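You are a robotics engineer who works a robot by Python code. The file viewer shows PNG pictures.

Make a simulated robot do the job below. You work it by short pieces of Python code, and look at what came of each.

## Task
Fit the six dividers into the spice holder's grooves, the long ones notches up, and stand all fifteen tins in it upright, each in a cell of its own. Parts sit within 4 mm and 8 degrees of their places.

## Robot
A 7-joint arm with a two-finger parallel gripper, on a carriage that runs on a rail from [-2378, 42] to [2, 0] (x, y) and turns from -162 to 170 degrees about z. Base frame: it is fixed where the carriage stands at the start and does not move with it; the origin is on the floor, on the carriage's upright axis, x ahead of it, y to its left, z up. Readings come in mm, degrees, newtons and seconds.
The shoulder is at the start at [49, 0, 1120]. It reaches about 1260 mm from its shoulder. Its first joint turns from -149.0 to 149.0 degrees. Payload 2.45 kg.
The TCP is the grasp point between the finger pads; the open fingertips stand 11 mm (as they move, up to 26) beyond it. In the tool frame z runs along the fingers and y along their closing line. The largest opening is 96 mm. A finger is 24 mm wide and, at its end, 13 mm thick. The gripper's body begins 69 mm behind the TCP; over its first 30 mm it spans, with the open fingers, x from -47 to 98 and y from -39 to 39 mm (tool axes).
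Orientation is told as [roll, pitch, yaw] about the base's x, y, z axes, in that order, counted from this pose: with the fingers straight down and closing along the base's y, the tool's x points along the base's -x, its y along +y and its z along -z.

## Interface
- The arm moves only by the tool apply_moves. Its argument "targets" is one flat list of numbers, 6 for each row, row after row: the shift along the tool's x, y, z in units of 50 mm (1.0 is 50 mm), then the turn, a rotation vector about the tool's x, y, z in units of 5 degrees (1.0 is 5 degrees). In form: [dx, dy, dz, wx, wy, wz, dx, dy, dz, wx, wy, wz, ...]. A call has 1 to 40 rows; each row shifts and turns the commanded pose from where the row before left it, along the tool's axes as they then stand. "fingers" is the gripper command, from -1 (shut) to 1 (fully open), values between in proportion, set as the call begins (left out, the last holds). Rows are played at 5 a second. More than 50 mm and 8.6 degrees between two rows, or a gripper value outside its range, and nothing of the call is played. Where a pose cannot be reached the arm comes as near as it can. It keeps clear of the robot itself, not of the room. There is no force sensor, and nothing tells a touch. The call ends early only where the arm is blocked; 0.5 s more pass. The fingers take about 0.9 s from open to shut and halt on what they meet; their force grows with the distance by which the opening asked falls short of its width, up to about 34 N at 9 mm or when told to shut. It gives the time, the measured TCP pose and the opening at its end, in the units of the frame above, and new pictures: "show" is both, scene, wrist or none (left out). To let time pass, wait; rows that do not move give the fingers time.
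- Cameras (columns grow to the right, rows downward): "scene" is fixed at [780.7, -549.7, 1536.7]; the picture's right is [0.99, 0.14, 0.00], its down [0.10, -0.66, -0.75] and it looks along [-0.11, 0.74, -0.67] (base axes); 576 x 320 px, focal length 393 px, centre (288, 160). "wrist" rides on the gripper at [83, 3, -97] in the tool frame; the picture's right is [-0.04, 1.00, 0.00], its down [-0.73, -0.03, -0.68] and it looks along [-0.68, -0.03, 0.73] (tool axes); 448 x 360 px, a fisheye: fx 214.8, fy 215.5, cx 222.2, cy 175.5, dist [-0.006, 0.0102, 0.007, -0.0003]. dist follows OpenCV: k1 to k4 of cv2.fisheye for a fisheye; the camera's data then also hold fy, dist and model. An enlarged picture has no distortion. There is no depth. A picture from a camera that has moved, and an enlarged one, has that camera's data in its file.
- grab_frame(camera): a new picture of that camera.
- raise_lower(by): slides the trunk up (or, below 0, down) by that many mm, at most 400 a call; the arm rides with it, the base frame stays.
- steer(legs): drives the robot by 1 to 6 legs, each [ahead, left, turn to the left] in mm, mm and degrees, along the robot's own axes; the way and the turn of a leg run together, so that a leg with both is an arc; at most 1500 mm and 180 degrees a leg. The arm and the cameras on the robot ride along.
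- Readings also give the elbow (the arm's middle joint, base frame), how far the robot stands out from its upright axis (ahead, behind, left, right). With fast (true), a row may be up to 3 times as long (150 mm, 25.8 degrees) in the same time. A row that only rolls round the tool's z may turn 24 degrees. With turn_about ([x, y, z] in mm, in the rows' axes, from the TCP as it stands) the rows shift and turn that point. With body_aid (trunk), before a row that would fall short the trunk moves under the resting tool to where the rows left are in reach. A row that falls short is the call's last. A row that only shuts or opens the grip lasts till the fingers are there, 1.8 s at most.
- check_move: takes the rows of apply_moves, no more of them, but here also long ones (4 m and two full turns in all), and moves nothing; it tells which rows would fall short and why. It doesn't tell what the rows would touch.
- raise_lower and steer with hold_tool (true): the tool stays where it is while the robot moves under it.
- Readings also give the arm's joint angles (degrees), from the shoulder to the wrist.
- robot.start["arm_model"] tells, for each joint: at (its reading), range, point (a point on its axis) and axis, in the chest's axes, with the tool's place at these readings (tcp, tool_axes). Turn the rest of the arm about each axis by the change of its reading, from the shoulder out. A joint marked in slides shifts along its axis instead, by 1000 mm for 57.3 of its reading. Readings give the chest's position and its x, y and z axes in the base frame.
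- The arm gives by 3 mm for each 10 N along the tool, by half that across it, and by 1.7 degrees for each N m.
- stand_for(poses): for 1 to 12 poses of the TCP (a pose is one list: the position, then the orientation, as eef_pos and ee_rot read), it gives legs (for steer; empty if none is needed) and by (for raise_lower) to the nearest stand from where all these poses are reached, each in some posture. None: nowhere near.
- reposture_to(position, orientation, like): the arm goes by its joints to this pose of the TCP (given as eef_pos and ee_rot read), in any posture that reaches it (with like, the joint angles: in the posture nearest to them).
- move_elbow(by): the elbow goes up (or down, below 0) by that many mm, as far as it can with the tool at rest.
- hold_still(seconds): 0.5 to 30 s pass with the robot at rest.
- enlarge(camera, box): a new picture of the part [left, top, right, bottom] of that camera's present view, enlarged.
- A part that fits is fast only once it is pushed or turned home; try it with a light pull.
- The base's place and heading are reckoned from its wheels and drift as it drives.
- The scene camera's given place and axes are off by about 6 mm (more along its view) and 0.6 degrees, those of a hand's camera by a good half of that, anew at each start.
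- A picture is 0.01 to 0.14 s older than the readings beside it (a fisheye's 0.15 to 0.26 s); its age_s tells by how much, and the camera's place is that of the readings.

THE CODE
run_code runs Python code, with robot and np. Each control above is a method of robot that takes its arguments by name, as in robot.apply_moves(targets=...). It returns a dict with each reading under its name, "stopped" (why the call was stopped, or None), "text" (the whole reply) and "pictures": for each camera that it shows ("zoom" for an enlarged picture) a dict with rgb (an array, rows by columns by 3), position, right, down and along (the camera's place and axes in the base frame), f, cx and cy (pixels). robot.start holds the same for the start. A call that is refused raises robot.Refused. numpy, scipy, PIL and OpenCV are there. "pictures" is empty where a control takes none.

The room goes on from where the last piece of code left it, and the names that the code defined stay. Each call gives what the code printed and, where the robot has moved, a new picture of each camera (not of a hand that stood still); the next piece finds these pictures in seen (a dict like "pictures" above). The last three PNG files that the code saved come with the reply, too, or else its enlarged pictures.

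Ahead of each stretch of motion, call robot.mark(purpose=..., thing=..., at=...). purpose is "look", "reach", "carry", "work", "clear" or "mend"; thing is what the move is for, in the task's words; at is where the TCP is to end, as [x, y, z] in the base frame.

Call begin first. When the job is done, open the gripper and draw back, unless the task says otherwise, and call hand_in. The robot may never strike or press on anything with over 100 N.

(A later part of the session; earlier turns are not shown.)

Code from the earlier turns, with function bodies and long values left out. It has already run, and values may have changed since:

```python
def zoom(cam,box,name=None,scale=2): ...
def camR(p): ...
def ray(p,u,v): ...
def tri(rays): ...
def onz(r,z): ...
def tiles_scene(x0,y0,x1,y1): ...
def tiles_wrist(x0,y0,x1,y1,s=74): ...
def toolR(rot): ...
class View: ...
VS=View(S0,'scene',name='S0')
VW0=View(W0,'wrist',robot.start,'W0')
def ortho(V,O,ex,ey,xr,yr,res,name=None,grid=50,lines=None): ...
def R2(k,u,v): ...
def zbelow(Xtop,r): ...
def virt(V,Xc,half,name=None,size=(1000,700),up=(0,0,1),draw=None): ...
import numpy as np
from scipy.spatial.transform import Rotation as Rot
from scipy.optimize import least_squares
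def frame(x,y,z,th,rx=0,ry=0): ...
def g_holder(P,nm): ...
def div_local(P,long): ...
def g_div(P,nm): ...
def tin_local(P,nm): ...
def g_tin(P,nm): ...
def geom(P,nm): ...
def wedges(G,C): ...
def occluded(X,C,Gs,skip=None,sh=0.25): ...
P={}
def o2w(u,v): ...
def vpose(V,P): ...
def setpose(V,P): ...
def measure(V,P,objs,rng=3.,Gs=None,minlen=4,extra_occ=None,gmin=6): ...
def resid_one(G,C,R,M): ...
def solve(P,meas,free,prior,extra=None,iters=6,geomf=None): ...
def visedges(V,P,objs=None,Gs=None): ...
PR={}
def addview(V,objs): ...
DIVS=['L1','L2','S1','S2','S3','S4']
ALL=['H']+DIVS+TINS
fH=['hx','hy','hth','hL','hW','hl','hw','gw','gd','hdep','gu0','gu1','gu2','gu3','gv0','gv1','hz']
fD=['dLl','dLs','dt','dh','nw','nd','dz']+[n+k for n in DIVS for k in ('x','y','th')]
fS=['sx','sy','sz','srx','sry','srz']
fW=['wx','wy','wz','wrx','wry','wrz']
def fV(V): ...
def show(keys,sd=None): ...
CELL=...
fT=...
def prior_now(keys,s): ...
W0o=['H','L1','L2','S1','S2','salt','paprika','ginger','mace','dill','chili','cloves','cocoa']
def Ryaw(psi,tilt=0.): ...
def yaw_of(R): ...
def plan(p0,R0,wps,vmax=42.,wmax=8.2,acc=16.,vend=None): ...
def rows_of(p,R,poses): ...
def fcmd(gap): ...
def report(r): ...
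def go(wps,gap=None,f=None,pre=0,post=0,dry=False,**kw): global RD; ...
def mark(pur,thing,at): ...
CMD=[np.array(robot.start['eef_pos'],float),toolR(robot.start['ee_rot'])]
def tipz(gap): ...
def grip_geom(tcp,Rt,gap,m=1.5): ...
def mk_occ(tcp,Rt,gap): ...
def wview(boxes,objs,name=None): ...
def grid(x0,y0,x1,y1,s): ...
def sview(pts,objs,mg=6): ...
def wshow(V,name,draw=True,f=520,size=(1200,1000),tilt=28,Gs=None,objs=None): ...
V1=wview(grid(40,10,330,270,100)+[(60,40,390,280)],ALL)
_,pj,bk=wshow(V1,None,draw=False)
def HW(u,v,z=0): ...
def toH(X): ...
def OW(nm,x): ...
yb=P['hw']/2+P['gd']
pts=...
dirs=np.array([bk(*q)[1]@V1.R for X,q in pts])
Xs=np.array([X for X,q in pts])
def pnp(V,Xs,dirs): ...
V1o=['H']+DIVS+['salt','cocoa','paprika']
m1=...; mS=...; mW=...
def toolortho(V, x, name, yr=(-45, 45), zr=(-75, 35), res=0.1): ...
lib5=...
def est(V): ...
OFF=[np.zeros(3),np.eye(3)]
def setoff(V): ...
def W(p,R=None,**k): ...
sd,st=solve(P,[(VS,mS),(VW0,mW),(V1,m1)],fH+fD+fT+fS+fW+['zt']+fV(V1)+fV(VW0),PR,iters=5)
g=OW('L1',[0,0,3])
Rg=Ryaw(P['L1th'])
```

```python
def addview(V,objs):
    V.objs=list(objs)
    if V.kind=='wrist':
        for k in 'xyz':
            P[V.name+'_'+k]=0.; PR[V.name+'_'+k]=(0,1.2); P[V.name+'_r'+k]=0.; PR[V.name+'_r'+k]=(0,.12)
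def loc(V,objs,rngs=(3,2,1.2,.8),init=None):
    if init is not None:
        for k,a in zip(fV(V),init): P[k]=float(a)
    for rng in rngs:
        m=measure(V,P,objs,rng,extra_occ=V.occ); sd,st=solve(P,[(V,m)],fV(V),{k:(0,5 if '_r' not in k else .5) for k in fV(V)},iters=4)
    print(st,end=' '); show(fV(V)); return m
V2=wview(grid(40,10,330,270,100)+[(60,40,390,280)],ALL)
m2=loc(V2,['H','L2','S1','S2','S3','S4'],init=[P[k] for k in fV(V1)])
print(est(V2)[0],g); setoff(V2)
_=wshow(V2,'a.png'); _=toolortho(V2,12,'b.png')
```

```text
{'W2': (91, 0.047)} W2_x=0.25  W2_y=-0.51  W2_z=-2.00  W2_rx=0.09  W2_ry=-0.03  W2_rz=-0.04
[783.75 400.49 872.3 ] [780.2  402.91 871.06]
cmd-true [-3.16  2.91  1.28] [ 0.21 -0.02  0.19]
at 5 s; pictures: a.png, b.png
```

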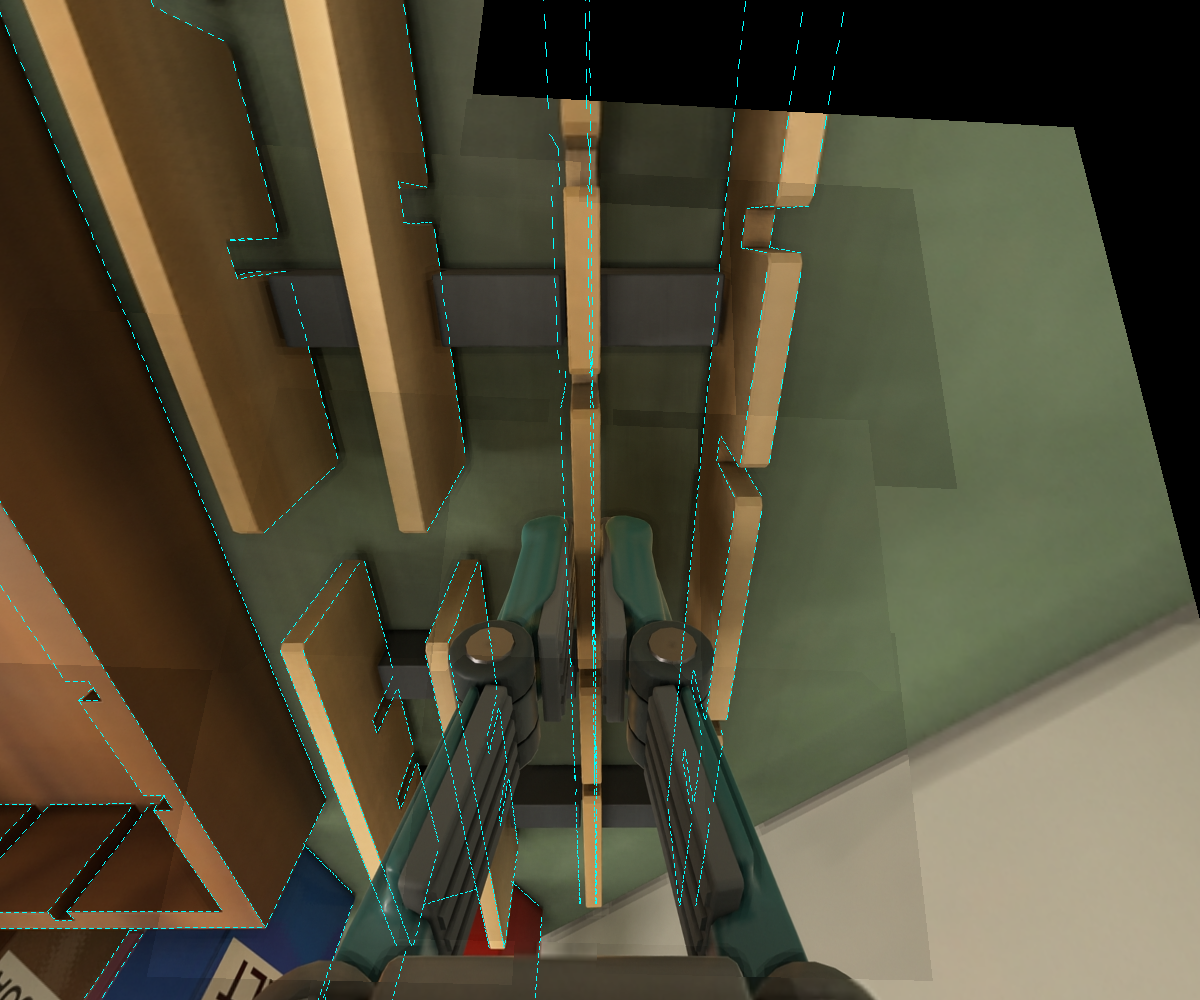

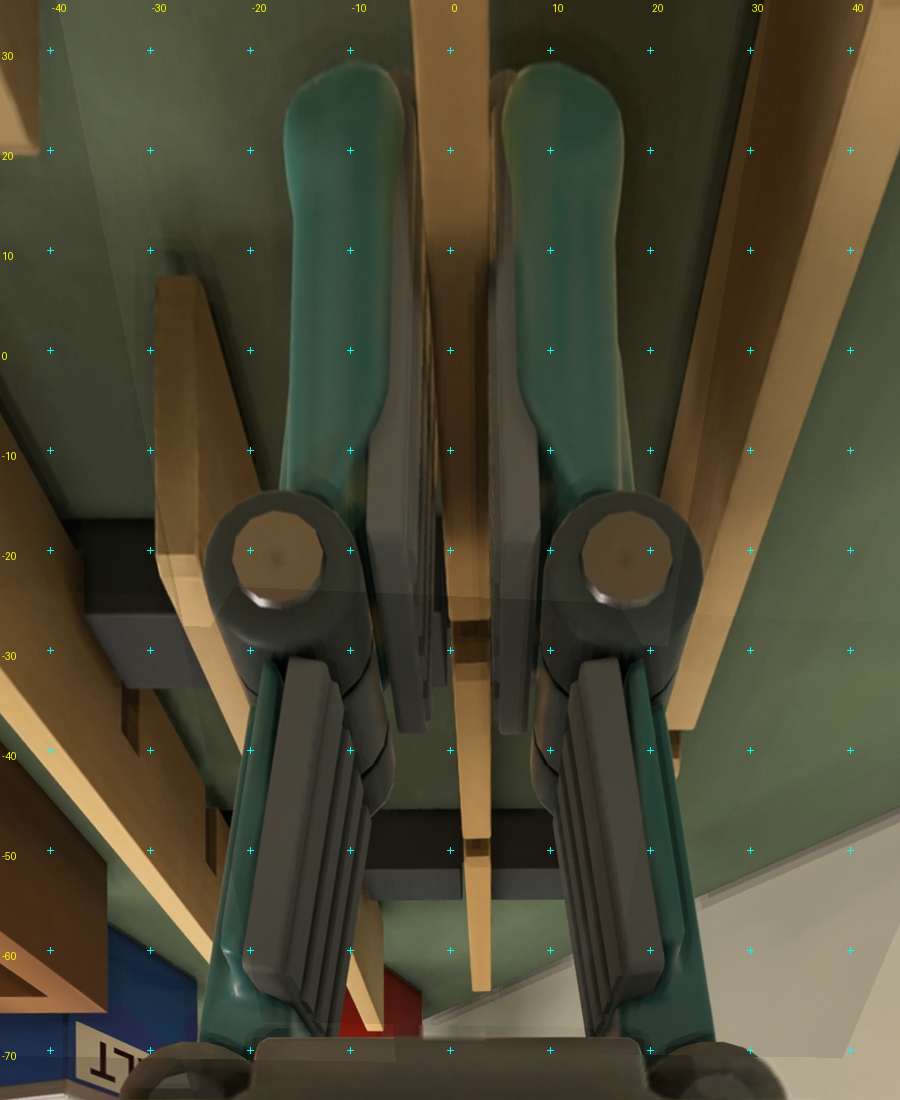

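```python
for V in (VW0,V1,V2):
    print(V.name,V.Rt.T@(V.P0-V.tcp),(V.Rt.T@V.R0).round(4).tolist(),[tuple(p['position']) for p in V.tiles][::4])
r=robot.grab_frame(camera='wrist'); print(r.keys(), r['text']); print({k:v for k,v in r['pictures']['wrist'].items() if k!='rgb'})
print({k:v for k,v in seen['wrist'].items() if k!='rgb'})
```

```text
W0 [ 82.9    2.44 -96.9 ] [[-0.0392, -0.7335, -0.6785], [0.9992, -0.0289, -0.0265], [-0.0001, -0.679, 0.7341]] [(np.float64(827.0), np.float64(80.6), np.float64(1269.5)), (np.float64(827.0), np.float64(80.6), np.float64(1269.5)), (np.float64(827.0), np.float64(80.6), np.float64(1269.5))]
W1 [ 81.09   2.9  -99.71] [[-0.0406, -0.7331, -0.6789], [0.9992, -0.0302, -0.0272], [-0.0005, -0.6794, 0.7337]] [(np.float64(722.6), np.float64(463.5), np.float64(1027.6)), (np.float64(722.6), np.float64(463.5), np.float64(1027.6)), (np.float64(722.6), np.float64(463.5), np.float64(1027.6)), (np.float64(722.6), np.float64(463.5), np.float64(1027.6))]
W2 [ 83.41   3.12 -96.09] [[-0.0381, -0.7325, -0.6797], [0.9993, -0.0291, -0.0246], [-0.0018, -0.6802, 0.733]] [(np.float64(727.9), np.float64(463.7), np.float64(970.1)), (np.float64(727.9), np.float64(463.7), np.float64(970.1)), (np.float64(727.9), np.float64(463.7), np.float64(970.1)), (np.float64(727.9), np.float64(463.7), np.float64(970.1))]
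dict_keys(['stopped', 'text', 'taken', 'pictures']) taken
{'position': array([727.9, 463.7, 970.1]), 'right': array([0.75, 0.66, 0.  ]), 'down': array([ 0.48, -0.55,  0.68]), 'along': array([ 0.45, -0.51, -0.73]), 'f': 214.8, 'cx': 222.2, 'cy': 175.5, 'fy': 215.5, 'dist': array([-0.01,  0.01,  0.01, -0.  ]), 'model': 'fisheye', 'age_s': 0.206}
{'position': array([727.9, 463.7, 970.1]), 'right': array([0.75, 0.66, 0.  ]), 'down': array([ 0.48, -0.55,  0.68]), 'along': array([ 0.45, -0.51, -0.73]), 'f': 214.8, 'cx': 222.2, 'cy': 175.5, 'fy': 215.5, 'dist': array([-0.01,  0.01,  0.01, -0.  ]), 'model': 'fisheye', 'age_s': 0.206}
at 5 s; pictures: none, as the robot has not moved
```

```python
RM=VW0.Rt.T@VW0.R0; PM=VW0.Rt.T@(VW0.P0-VW0.tcp)
def fixtcp(V):
    V.Rt=V.R0@RM.T; V.tcp=V.P0-V.Rt@PM; V.occ=mk_occ(V.tcp,V.Rt,V.gap)
for V in (V1,V2):
    fixtcp(V); print(V.name,'settled reading',V.tcp,'minus cmd',V.tcp-V.cmd[0],np.degrees(Rot.from_matrix(V.Rt@V.cmd[1].T).as_rotvec()))
MEAS=[(VS,mS),(VW0,mW),(V1,m1),(V2,m2)]
fG=fH+fD+fT+fS+fW+['zt']
sd,st=solve(P,MEAS,fG+fV(V1)+fV(VW0)+fV(V2),PR,iters=5); print(st)
show(fH,sd); show(fD,sd); show(fS+fW+['zt'],sd)
for V in (VW0,V1,V2): show(fV(V),sd)
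for V in (V1,V2): print(est(V)[0]); setoff(V)
_=toolortho(V1,12,'a.png');_=toolortho(V2,12,'b.png')
```

```text
W1 settled reading [778.37 402.04 930.75] minus cmd [ 2.77 -2.45  0.75] [-0.15  0.11 -0.13]
W2 settled reading [783.93 401.89 873.62] minus cmd [ 3.34 -1.51  0.04] [-0.3  -0.08 -0.08]
{'S0': (484, 0.054), 'W0': (264, 0.08), 'W1': (173, 0.039), 'W2': (91, 0.041)}
hx=628.29(0.85)  hy=256.85(0.73)  hth=-46.11(0.12)  hL=310.64(0.50)  hW=178.37(0.29)  hl=286.53(0.45)  hw=154.42(0.25)  gw=7.15(0.07)  gd=6.03(0.07)  hdep=40.00(0.07)  gu0=-87.83(0.16)  gu1=-49.36(0.11)  gu2=29.25(0.09)  gu3=77.60(0.14)  gv0=-26.68(0.08)  gv1=16.66(0.07)  hz=871.88(1.82)
dLl=296.11(0.52)  dLs=163.99(0.30)  dt=5.95(0.03)  dh=39.87(0.07)  nw=7.16(0.06)  nd=20.53(0.08)  dz=868.69(1.83)  L1x=780.23(0.83)  L1y=403.01(0.73)  L1th=-46.14(0.12)  L2x=807.13(0.84)  L2y=428.90(0.74)  L2th=133.86(0.12)  S1x=794.94(0.81)  S1y=280.06(0.70)  S1th=-46.11(0.13)  S2x=821.85(0.81)  S2y=305.90(0.71)  S2th=133.86(0.13)  S3x=657.99(0.87)  S3y=422.40(0.75)  S3th=133.88(0.13)  S4x=684.78(0.87)  S4y=448.40(0.75)  S4th=-46.12(0.13)
sx=-3.33(2.00)  sy=1.95(1.45)  sz=2.29(1.98)  srx=0.28(0.02)  sry=0.22(0.09)  srz=0.01(0.08)  wx=-0.54(1.03)  wy=0.76(0.20)  wz=0.60(1.80)  wrx=-0.05(0.07)  wry=-0.29(0.10)  wrz=0.22(0.11)  zt=822.70(1.84)
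W0_x=1.72(0.90)  W0_y=-0.84(0.78)  W0_z=0.87(0.75)  W0_rx=0.03(0.07)  W0_ry=-0.05(0.08)  W0_rz=-0.07(0.07)
W1_x=-1.68(0.69)  W1_y=1.06(0.72)  W1_z=0.27(0.69)  W1_rx=-0.04(0.07)  W1_ry=0.06(0.07)  W1_rz=0.07(0.07)
W2_x=0.15(0.69)  W2_y=-0.33(0.72)  W2_z=-1.28(0.71)  W2_rx=0.06(0.07)  W2_ry=-0.03(0.08)  W2_rz=-0.03(0.07)
[776.69 403.1  931.03]
cmd-true [-1.08  1.38 -1.03] [ 0.19 -0.17  0.06]
[784.08 401.56 872.34]
cmd-true [-3.48  1.84  1.24] [0.25 0.1  0.11]
at 5 s; pictures: a.png, b.png
```

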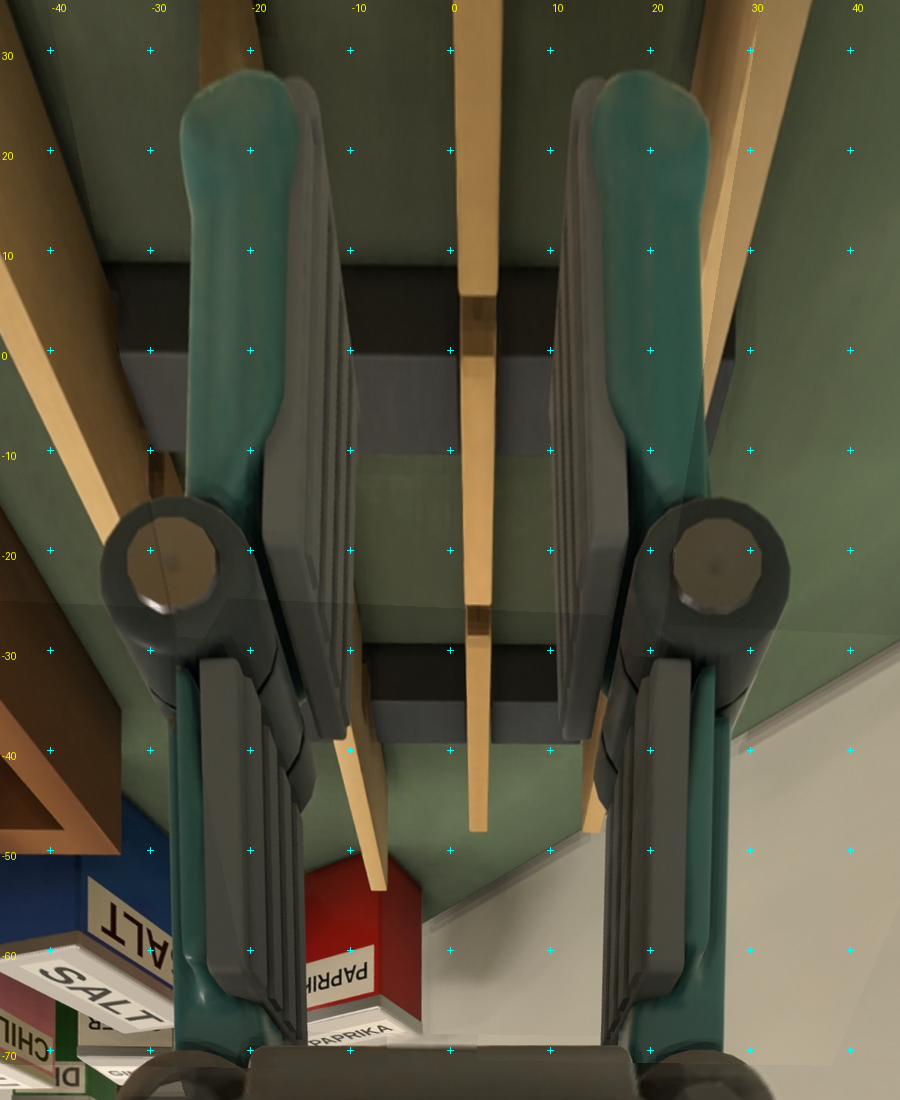

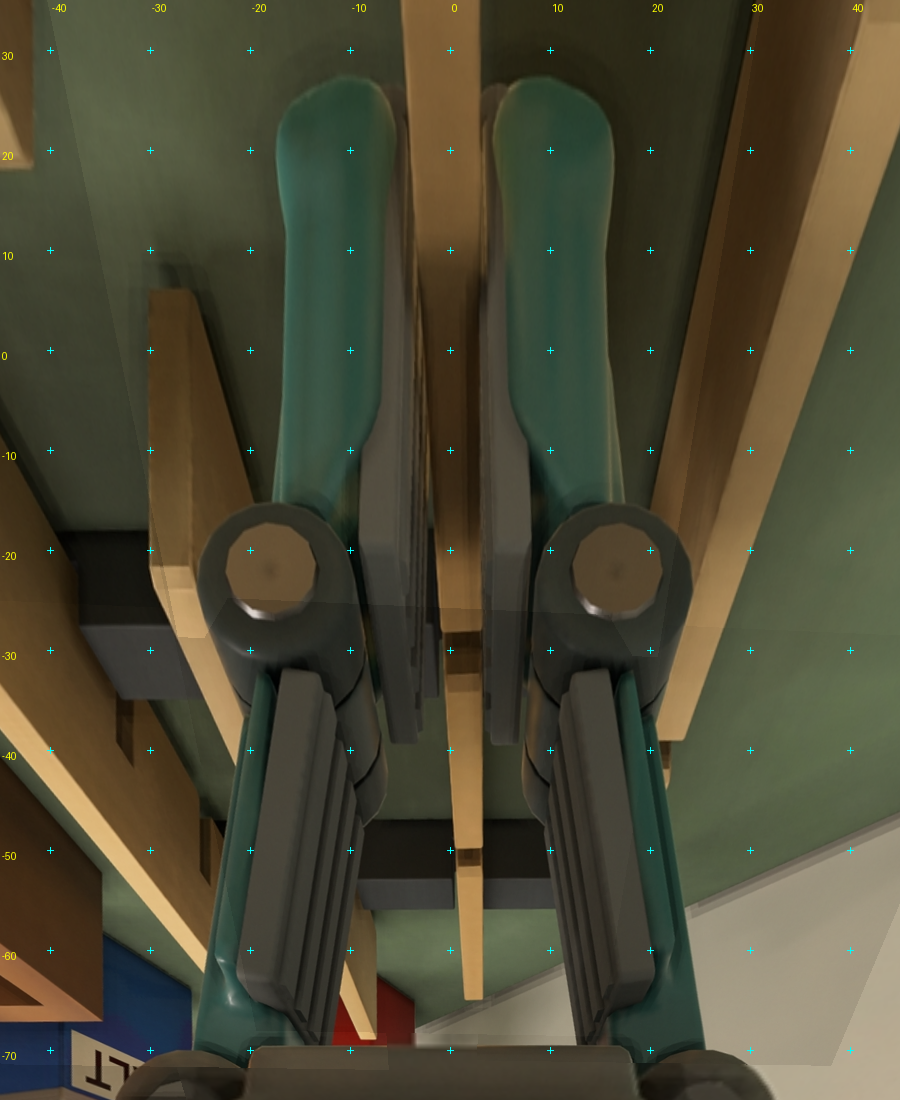

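```python
_wview=wview
def wview(boxes,objs,name=None):
    V=_wview(boxes,objs,name); fixtcp(V); setpose(V,P); return V
P['wy']=1.35; PR['wy']=(1.35,.1)
for V in (VW0,V1,V2):
    for k in 'xyz': PR[V.name+'_'+k]=(0,1.0)
sd,st=solve(P,MEAS,fG+fV(V1)+fV(VW0)+fV(V2),PR,iters=5); print(st)
def pose6(n): return [n+k for k in ('x','y','z','th','rx','ry')]
# pose of held divider in V2
P['L1x']+=.9;P['L1y']+=.9
for rng in (1.5,1,.7):
    m=measure(V2,P,['L1'],rng,extra_occ=V2.occ); pr={k:(P[k],1.) for k in pose6('L1')}; pr['L1z']=(0,.1); pr['L1ry']=(0,.05)
    sd,st=solve(P,[(V2,m)],pose6('L1'),pr,iters=4)
print(st); show(pose6('L1'),sd)
T,Rt=est(V2); G=geom(P,'L1'); HELD=[Rt.T@(G[0]-T),Rt.T@G[1]]; print(HELD[0],HELD[1].round(4).tolist())
def tool_for(Oo,Ro):
    Rt=Ro@HELD[1].T; return Oo-Rt@HELD[0],Rt
setoff(V2)
hov,Rh=tool_for(HW(0,P['gv1'],40+7),frame(0,0,0,P['hth'])[1]); print(hov,yaw_of(Rh))
zc=hov[2]+12
w=[W([T[0],T[1],zc],blend=14,v=30),W([hov[0],hov[1],zc],Rh,blend=14),W(hov,Rh,v=15)]
ps=go(w,dry=True)
mark('carry','first long divider',hov)
r=go(w)
```

```text
{'S0': (484, 0.054), 'W0': (264, 0.082), 'W1': (173, 0.039), 'W2': (91, 0.039)}
{'W2': (20, 0.046)}
L1x=780.36(0.39)  L1y=406.36(0.42)  L1z=0.01(0.10)  L1th=-46.17(0.03)  L1rx=0.05(0.11)  L1ry=0.00(0.05)
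[6.11 0.57 3.47] [[-1.0, 0.0016, -0.0048], [0.0016, 1.0, 0.0017], [0.0048, 0.0017, -1.0]]
cmd-true [-3.56  1.85  1.13] [0.24 0.1  0.11]
[644.37 264.27 922.63] -46.28346012435028
10 rows
every row is in reach
t=7.9 pos [641.3 265.9 924.1] rot [0.0, -0.1, -46.3] gap 6.2 | err [ 0.49 -0.22  0.34] [-0.19  0.09 -0.13] | j [-24.1, 91.8, 3.1, 7.7, 0.0, -91.8, 70.4]
at 8 s; pictures: scene, wrist
```

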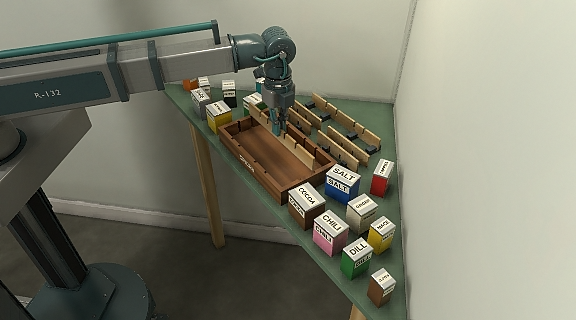

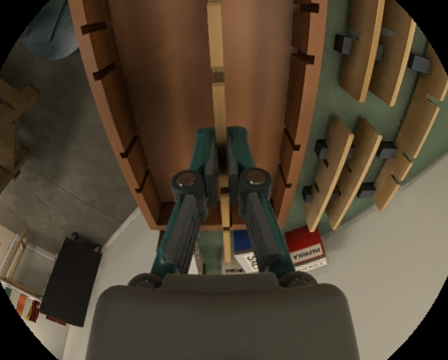

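```python
def setobj(nm,O,R):
    base=P['dz'] if nm in DIVS else P['zt']+P['tinh']
    th=np.degrees(np.arctan2(R[1,0],R[0,0])); rv=np.degrees(Rot.from_matrix(frame(0,0,0,th)[1].T@R).as_rotvec())
    P.update({nm+'x':O[0],nm+'y':O[1],nm+'z':O[2]-base,nm+'th':th+rv[2],nm+'rx':rv[0],nm+'ry':rv[1]})
def held_to(nm,V):
    T,Rt=est(V); setobj(nm,T+Rt@HELD[0],Rt@HELD[1])
def frozen(m,rename):
    return m
# keep the old measurements of moved things under frozen names
def freeze(nm):
    new=nm+'_0'
    for k in ('x','y','z','th','rx','ry'): P[new+k]=P[nm+k]
    if nm in CELL: CELL[new]=CELL[nm]
    for V,m in MEAS:
        if nm in m: m[new]=m.pop(nm)
        if nm in V.objs: V.objs[V.objs.index(nm)]=new
    for i,k in enumerate(fG):
        if k in (nm+'x',nm+'y',nm+'th'): fG[i]=new+k[len(nm):]
    return new
freeze('L1'); P['L1_0x']=P['L1_0x']; P['L1_0y']=403.5; P['L1_0z']=0;P['L1_0rx']=0;P['L1_0ry']=0
V3=wview(grid(60,0,390,270,95)+[(60,40,390,280)],ALL)
held_to('L1',V3)
m3=loc(V3,['H','L2','S1','S2','S3','S4'])
held_to('L1',V3)
S3v=sview([HW(a*160,b*92,c) for a in(-1,1) for b in (-1,1) for c in (-45,50)],ALL)
_=wshow(V3,'a.png'); _=virt(S3v,HW(0,0,10),170,'b.png',size=(1400,1000),draw=visedges(S3v,P))
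```

```text
{'W3': (159, 0.051)} W3_x=-0.95  W3_y=-1.46  W3_z=2.92  W3_rx=0.03  W3_ry=-0.11  W3_rz=0.02
at 8 s; pictures: a.png, b.png
```

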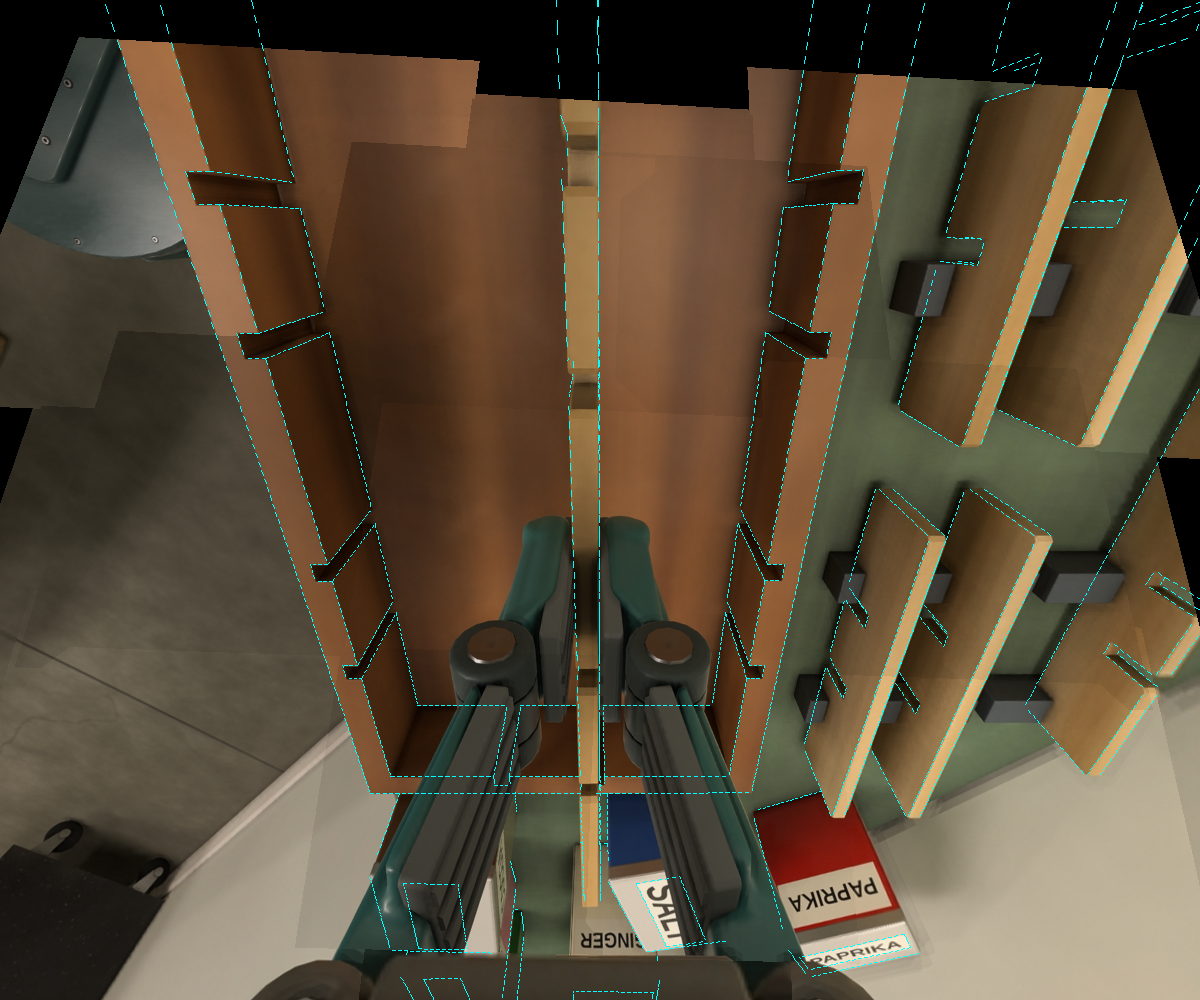

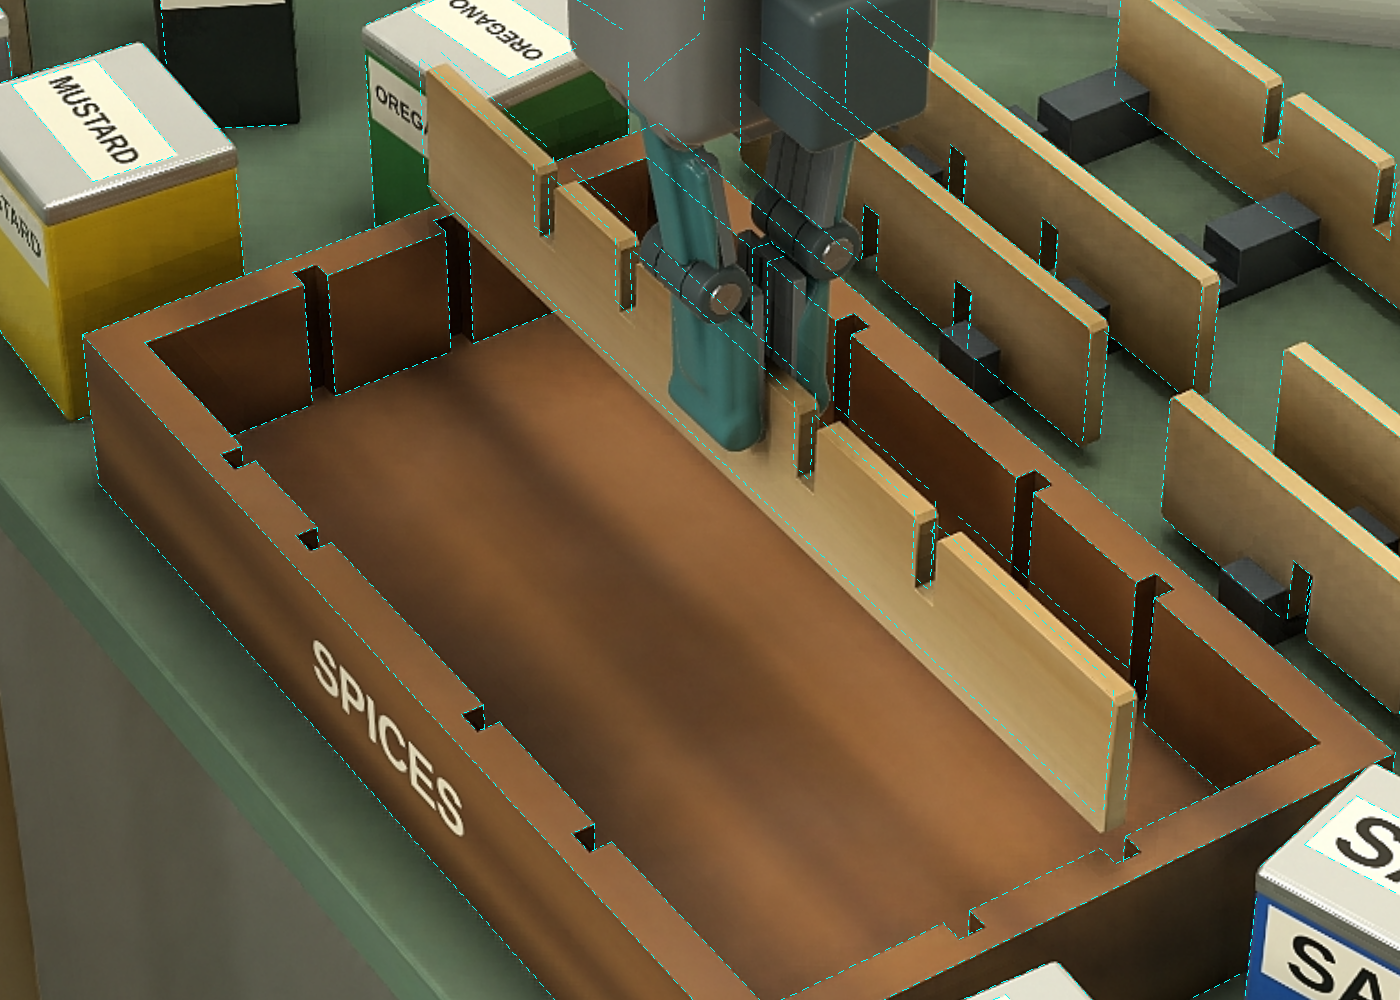

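```python
def relH(nm):
    G=geom(P,nm); O,R=frame(P['hx'],P['hy'],P['hz'],P['hth']); return (G[0]-O)@R,R.T@G[1]
def fit_obj(nm,views,rngs=(2.5,1.5,1,.7),keys=None,sig=(3,1.)):
    keys=keys or pose6(nm); pr={k:(P[k],sig[0] if k[len(nm):] in 'xyz' else sig[1]) for k in keys}
    for rng in rngs:
        ms=[(V,measure(V,P,[nm],rng,extra_occ=V.occ)) for V in views]; ms=[x for x in ms if x[1]]
        sd,st=solve(P,ms,keys,pr,iters=4)
    print(st); show(keys,sd); return ms
def div_report(nm):
    o,R=relH(nm); L=P['dLl' if nm[0]=='L' else 'dLs']/2
    print(nm,'centre',o,'bottom ends',o+R@[-L,0,-P['dh']],o+R@[L,0,-P['dh']],'roll',np.degrees(np.arcsin(R[2,1])).round(2))
m3=measure(V3,P,['H','L2','S1','S2','S3','S4'],.8,extra_occ=V3.occ); MEAS.append((V3,m3))
def fviews(): return [k for V,m in MEAS if V.kind=='wrist' for k in fV(V)]
for k in 'xyz': PR['W3_'+k]=(0,1.0)
P['L1_0x'],P['L1_0y']=P['L2x']-26.9,P['L2y']-25.9
sd,st=solve(P,MEAS,fG+fviews(),PR,iters=5); print(st)
show(fH,sd); show(fS+fW+['zt'],sd)
for V in (VW0,V1,V2,V3): show(fV(V),sd)
held_to('L1',V3); P['L1x']+=1.4;P['L1y']-=1.4
ms=fit_obj('L1',[V3,S3v]); div_report('L1'); print(P['gv1'],P['hl']/2+P['gd'])
mh=measure(S3v,P,['H'],.8,extra_occ=S3v.occ); print(np.percentile(mh['H'][:,6],[10,50,90]))
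setoff(V3)
_=virt(S3v,HW(0,16,15),130,'b.png',size=(1400,1100),draw=visedges(S3v,P,['L1','H']))
```

```text
{'S0': (484, 0.056), 'W0': (264, 0.081), 'W1': (173, 0.045), 'W2': (91, 0.042), 'W3': (161, 0.044)}
hx=629.16(0.78)  hy=257.87(0.65)  hth=-46.23(0.11)  hL=310.23(0.46)  hW=178.11(0.26)  hl=286.19(0.41)  hw=154.18(0.22)  gw=7.15(0.05)  gd=6.05(0.05)  hdep=40.05(0.07)  gu0=-87.67(0.14)  gu1=-49.33(0.10)  gu2=29.19(0.08)  gu3=77.50(0.13)  gv0=-26.66(0.07)  gv1=16.60(0.06)  hz=871.74(1.80)
sx=-4.41(1.90)  sy=3.67(1.30)  sz=1.24(1.94)  srx=0.28(0.02)  sry=0.32(0.08)  srz=0.09(0.07)  wx=-0.92(0.93)  wy=1.34(0.10)  wz=0.32(1.79)  wrx=-0.07(0.06)  wry=-0.34(0.09)  wrz=0.32(0.10)  zt=822.61(1.81)
W0_x=1.47(0.73)  W0_y=-0.70(0.68)  W0_z=-0.07(0.58)  W0_rx=0.01(0.06)  W0_ry=-0.04(0.07)  W0_rz=-0.08(0.06)
W1_x=-1.27(0.54)  W1_y=1.45(0.54)  W1_z=-0.35(0.51)  W1_rx=-0.04(0.06)  W1_ry=0.09(0.07)  W1_rz=0.06(0.06)
W2_x=0.56(0.54)  W2_y=0.04(0.55)  W2_z=-1.82(0.52)  W2_rx=0.05(0.06)  W2_ry=-0.01(0.07)  W2_rz=-0.04(0.06)
W3_x=-0.61(0.49)  W3_y=-0.91(0.56)  W3_z=2.19(0.50)  W3_rx=0.02(0.06)  W3_ry=-0.07(0.06)  W3_rz=0.01(0.06)
{'W3': (25, 0.062), 'S4': (29, 0.089)}
L1x=638.98(0.10)  L1y=269.04(0.11)  L1z=51.15(0.10)  L1th=-46.40(0.02)  L1rx=-0.06(0.10)  L1ry=0.49(0.06)
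L1 centre [-1.28 14.82 47.97] bottom ends [-149.46   15.22    9.43] [146.23  14.35   6.91] roll -0.06
16.599266246732892 149.14532064829018
[-0.08  0.    0.07]
cmd-true [-0.44 -0.28 -1.63] [ 0.03 -0.13  0.09]
at 8 s; pictures: b.png
```

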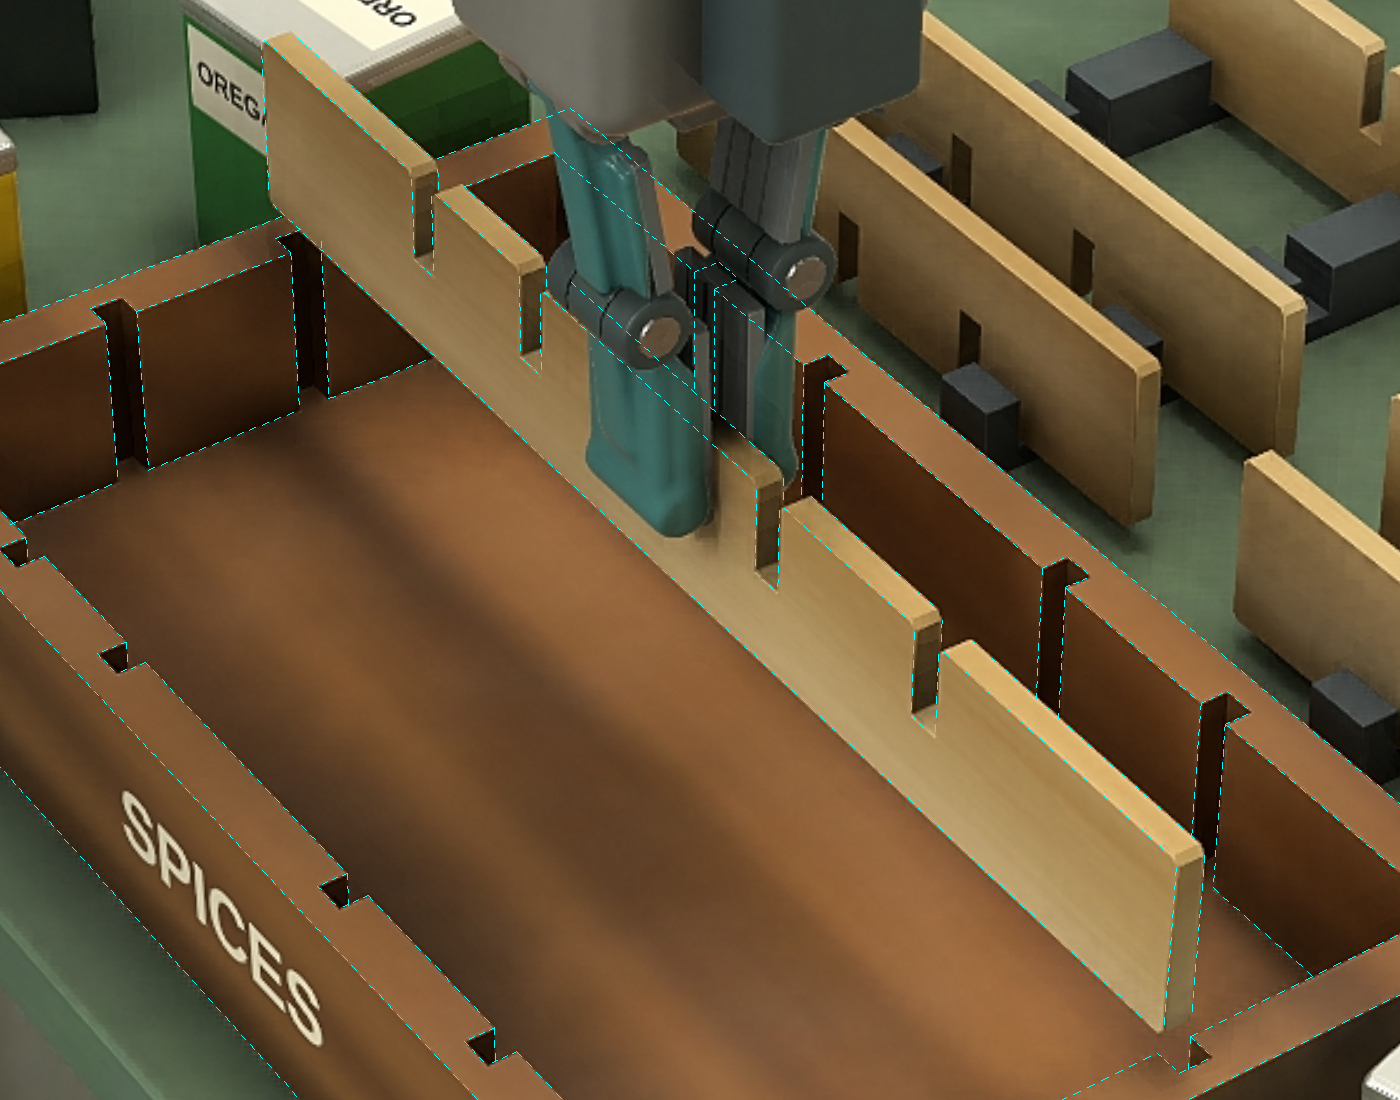

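```python
def set_held(nm,V):
    T,Rt=est(V); G=geom(P,nm); HELD[0]=Rt.T@(G[0]-T); HELD[1]=Rt.T@G[1]; print('held',HELD[0],np.degrees(Rot.from_matrix(HELD[1]@np.round(HELD[1]).T).as_rotvec()))
set_held('L1',V3)
RH=lambda a=0: frame(0,0,0,P['hth']+a)[1]
p2,R2_=tool_for(HW(0,P['gv1'],40+3),RH())
go([W(p2,R2_,v=4)],post=1)
def hover_meas(nm,refs,boxes=None,spts=None,rngs=(1.5,1,.7)):
    V=wview(boxes or grid(100,0,350,270,95),ALL); held_to(nm,V)
    T0=V.cmd[0]-OFF[0]; 
    m=loc(V,refs,init=list((T0-V.tcp)*.6)+[0,0,0],rngs=(3.5,2,1.2,.8)); held_to(nm,V)
    G=geom(P,nm); B=G[3].reshape(-1,3); lo,hi=B.min(0),B.max(0)
    Sv=sview([G[0]+G[1]@np.array([a,b,c]) for a in (lo[0],hi[0]) for b in (lo[1],hi[1]) for c in (lo[2]-8,hi[2])],ALL)
    fit_obj(nm,[V,Sv],rngs=rngs); set_held(nm,V); setoff(V)
    if nm in DIVS: div_report(nm)
    return V,Sv,m
V4,S4v,m4=hover_meas('L1',['H'])
```

```text
held [3.49 0.18 5.68] [0.14 0.45 0.14]
t=8.6 pos [644.4 265.9 919.5] rot [0.4, -0.3, -46.2] gap 6.2 | err [ 1.45 -0.56  0.68] [ 0.26  0.04 -0.2 ] | j [-24.1, 91.4, 3.1, 7.7, -0.1, -90.9, 70.4] 
{'W5': (58, 0.048)} W5_x=-2.18  W5_y=0.26  W5_z=-0.38  W5_rx=0.04  W5_ry=0.14  W5_rz=-0.00
{'W5': (25, 0.049), 'S6': (29, 0.068)}
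L1x=640.55(0.10)  L1y=269.15(0.11)  L1z=46.40(0.10)  L1th=-46.42(0.02)  L1rx=0.21(0.10)  L1ry=0.17(0.06)
held [2.92 0.19 3.86] [0.12 0.34 0.16]
cmd-true [ 0.54 -0.44 -0.01] [-0.31 -0.18  0.26]
L1 centre [-0.27 16.03 43.22] bottom ends [-148.23   16.65    3.86] [147.47  15.7    2.98] roll 0.21
at 9 s; pictures: scene, wrist, 113_zoom.png, 114_zoom.png, 115_zoom.png
```

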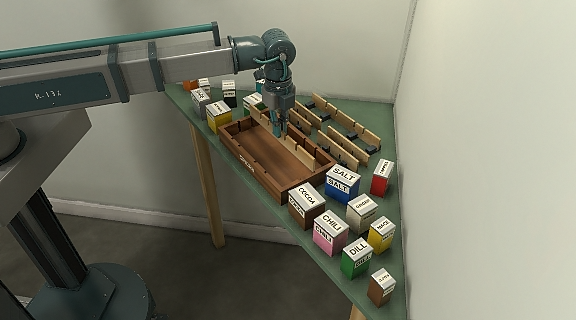

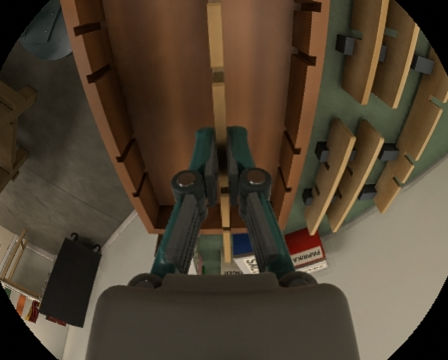

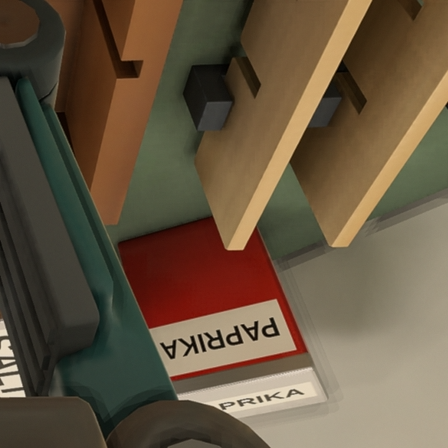

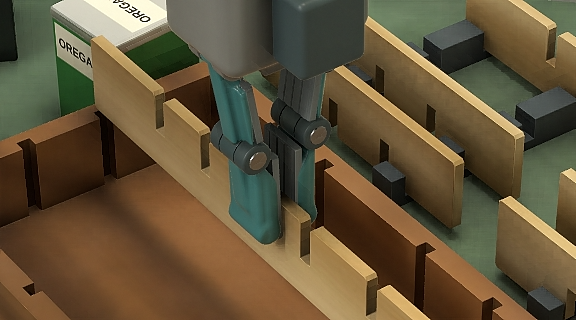

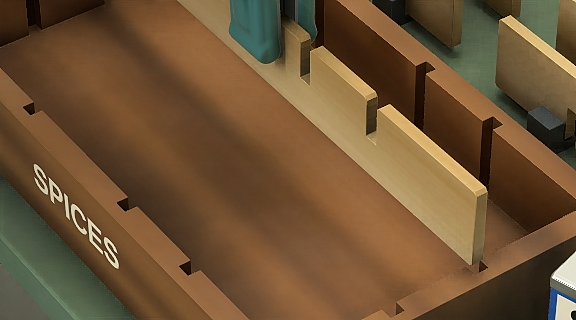

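```python
RD=robot.hold_still(seconds=0.5); report(RD)
V5,S5v,m5=hover_meas('L1',['H'])
print(est(V4)[0],est(V5)[0],V4.tcp,V5.tcp)
_=virt(S5v,HW(146,16,0),25,'a.png',size=(700,600)); _=virt(S5v,HW(-146,16,0),25,'b.png',size=(700,600)); _=wshow(V5,'c.png',f=700)
```

```text
t=9.1 pos [644.5 265.9 919.5] rot [0.4, -0.3, -46.2] gap 6.2 | err [ 1.55 -0.56  0.68] [ 0.26  0.04 -0.2 ] | j [-24.1, 91.4, 3.1, 7.7, -0.1, -90.9, 70.4] 
{'W7': (57, 0.045)} W7_x=-1.86  W7_y=0.33  W7_z=-1.66  W7_rx=0.04  W7_ry=-0.00  W7_rz=-0.01
{'W7': (26, 0.051), 'S8': (29, 0.065)}
L1x=640.64(0.10)  L1y=269.52(0.11)  L1z=45.96(0.10)  L1th=-46.43(0.02)  L1rx=0.26(0.10)  L1ry=0.14(0.06)
held [3.3  0.21 3.01] [0.18 0.4  0.17]
cmd-true [ 0.21 -0.52  1.27] [-0.31 -0.03  0.26]
L1 centre [-0.47 16.35 42.78] bottom ends [-148.42   17.04    3.33] [147.28  16.02   2.62] roll 0.26
[642.41 266.9  918.83] [642.74 266.98 917.54] [644.58 266.64 919.21] [644.6  266.66 919.21]
at 9 s; pictures: scene, wrist, a.png, b.png, c.png
```

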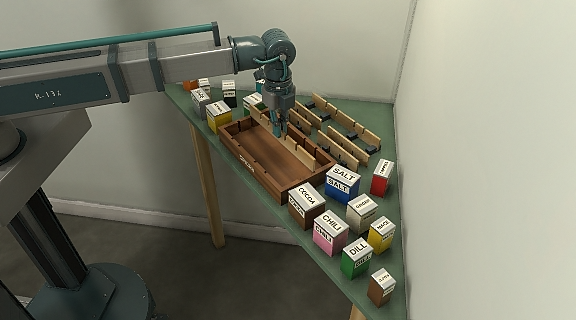

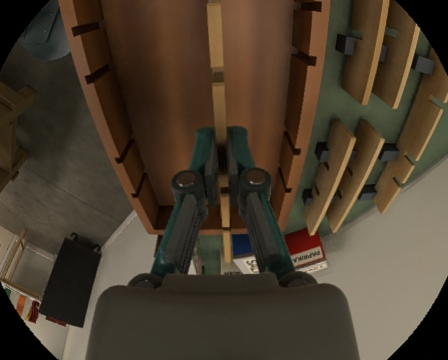

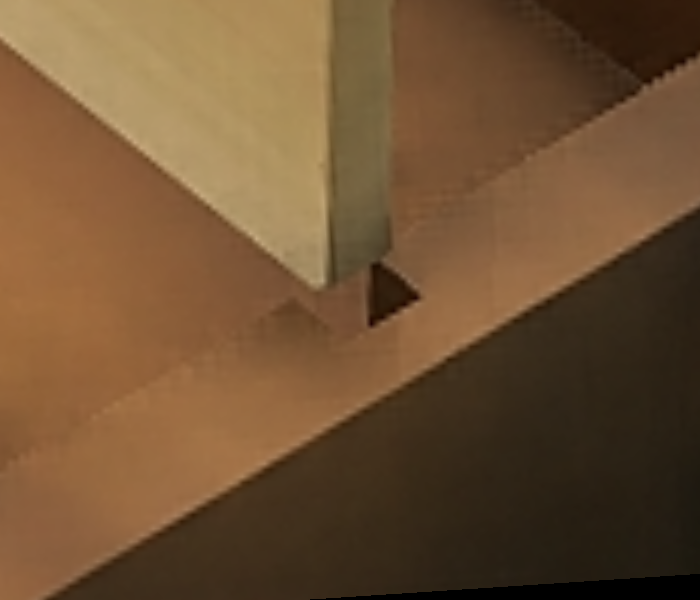

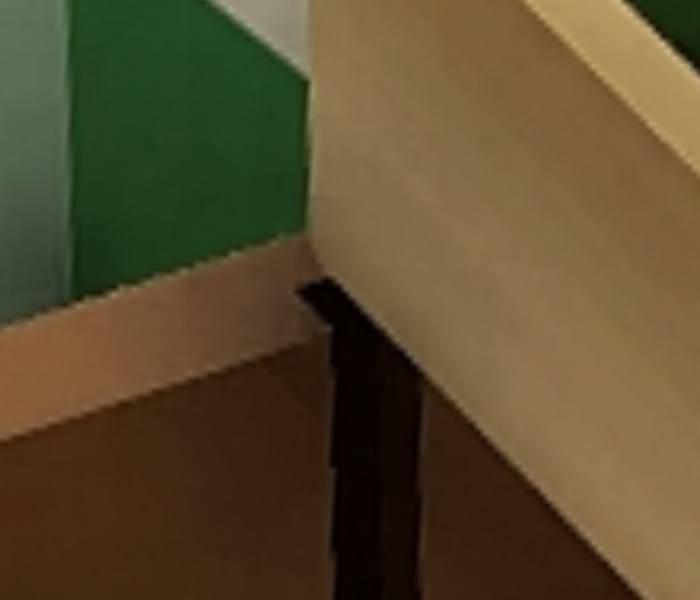

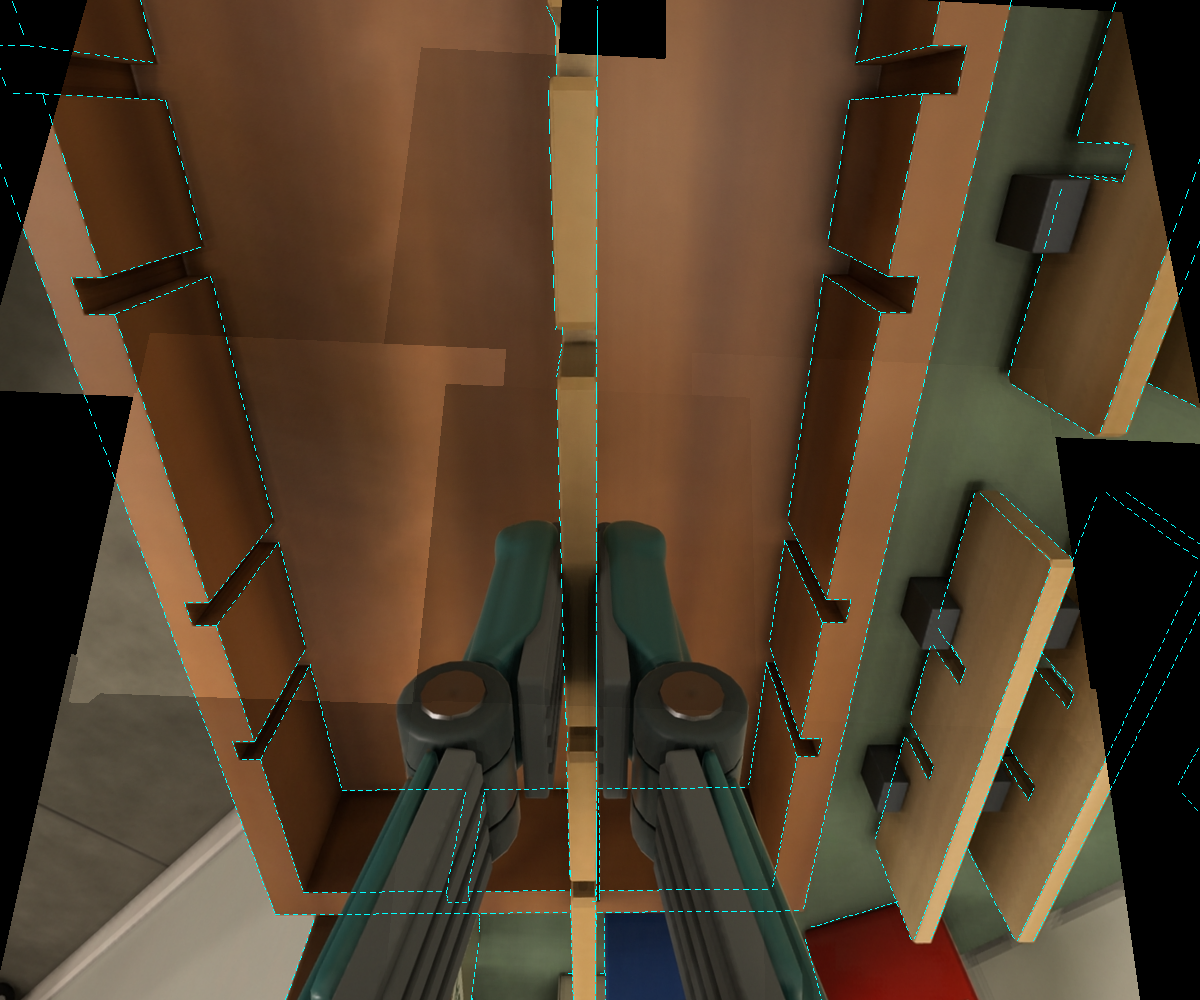

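```python
p2,R2_=tool_for(HW(0,P['gv1'],40+1.8),RH())
c0=(CMD[0].copy(),CMD[1].copy())
go([W(p2,R2_,v=4)],post=3)
print('cmd step',RH().T@(CMD[0]-c0[0]),RH().T@np.degrees(Rot.from_matrix(CMD[1]@c0[1].T).as_rotvec()))
V6,S6v,m6=hover_meas('L1',['H'])
print('true step',RH().T@(est(V6)[0]-est(V5)[0]),RH().T@np.degrees(Rot.from_matrix(est(V6)[1]@est(V5)[1].T).as_rotvec()))
_=virt(S6v,HW(146,16,0),25,'a.png',size=(700,600))
```

```text
t=10.0 pos [643.6 265.5 917.9] rot [0.1, -0.7, -45.7] gap 6.2 | err [ 0.13 -0.82  0.06] [ 0.04 -0.12  0.1 ] | j [-24.2, 91.3, 3.1, 7.7, -0.6, -90.9, 69.9] 
cmd step [ 0.47  0.28 -0.97] [-0.26 -0.14  0.2 ]
{'W9': (59, 0.044)} W9_x=-0.70  W9_y=0.69  W9_z=-1.83  W9_rx=0.01  W9_ry=-0.00  W9_rz=0.06
{'W9': (18, 0.027), 'S10': (30, 0.064)}
L1x=640.76(0.09)  L1y=268.56(0.11)  L1z=44.84(0.10)  L1th=-45.93(0.02)  L1rx=-0.06(0.12)  L1ry=-0.29(0.06)
held [3.26 0.19 2.99] [0.21 0.36 0.18]
cmd-true [0.59 0.2  1.41] [-0.11  0.12 -0.06]
L1 centre [ 0.3  15.78 41.66] bottom ends [-147.34   14.95    1.1 ] [148.36  16.54   2.62] roll -0.06
true step [ 0.72 -0.5  -1.11] [-0.29 -0.39  0.52]
at 10 s; pictures: scene, wrist, a.png
```

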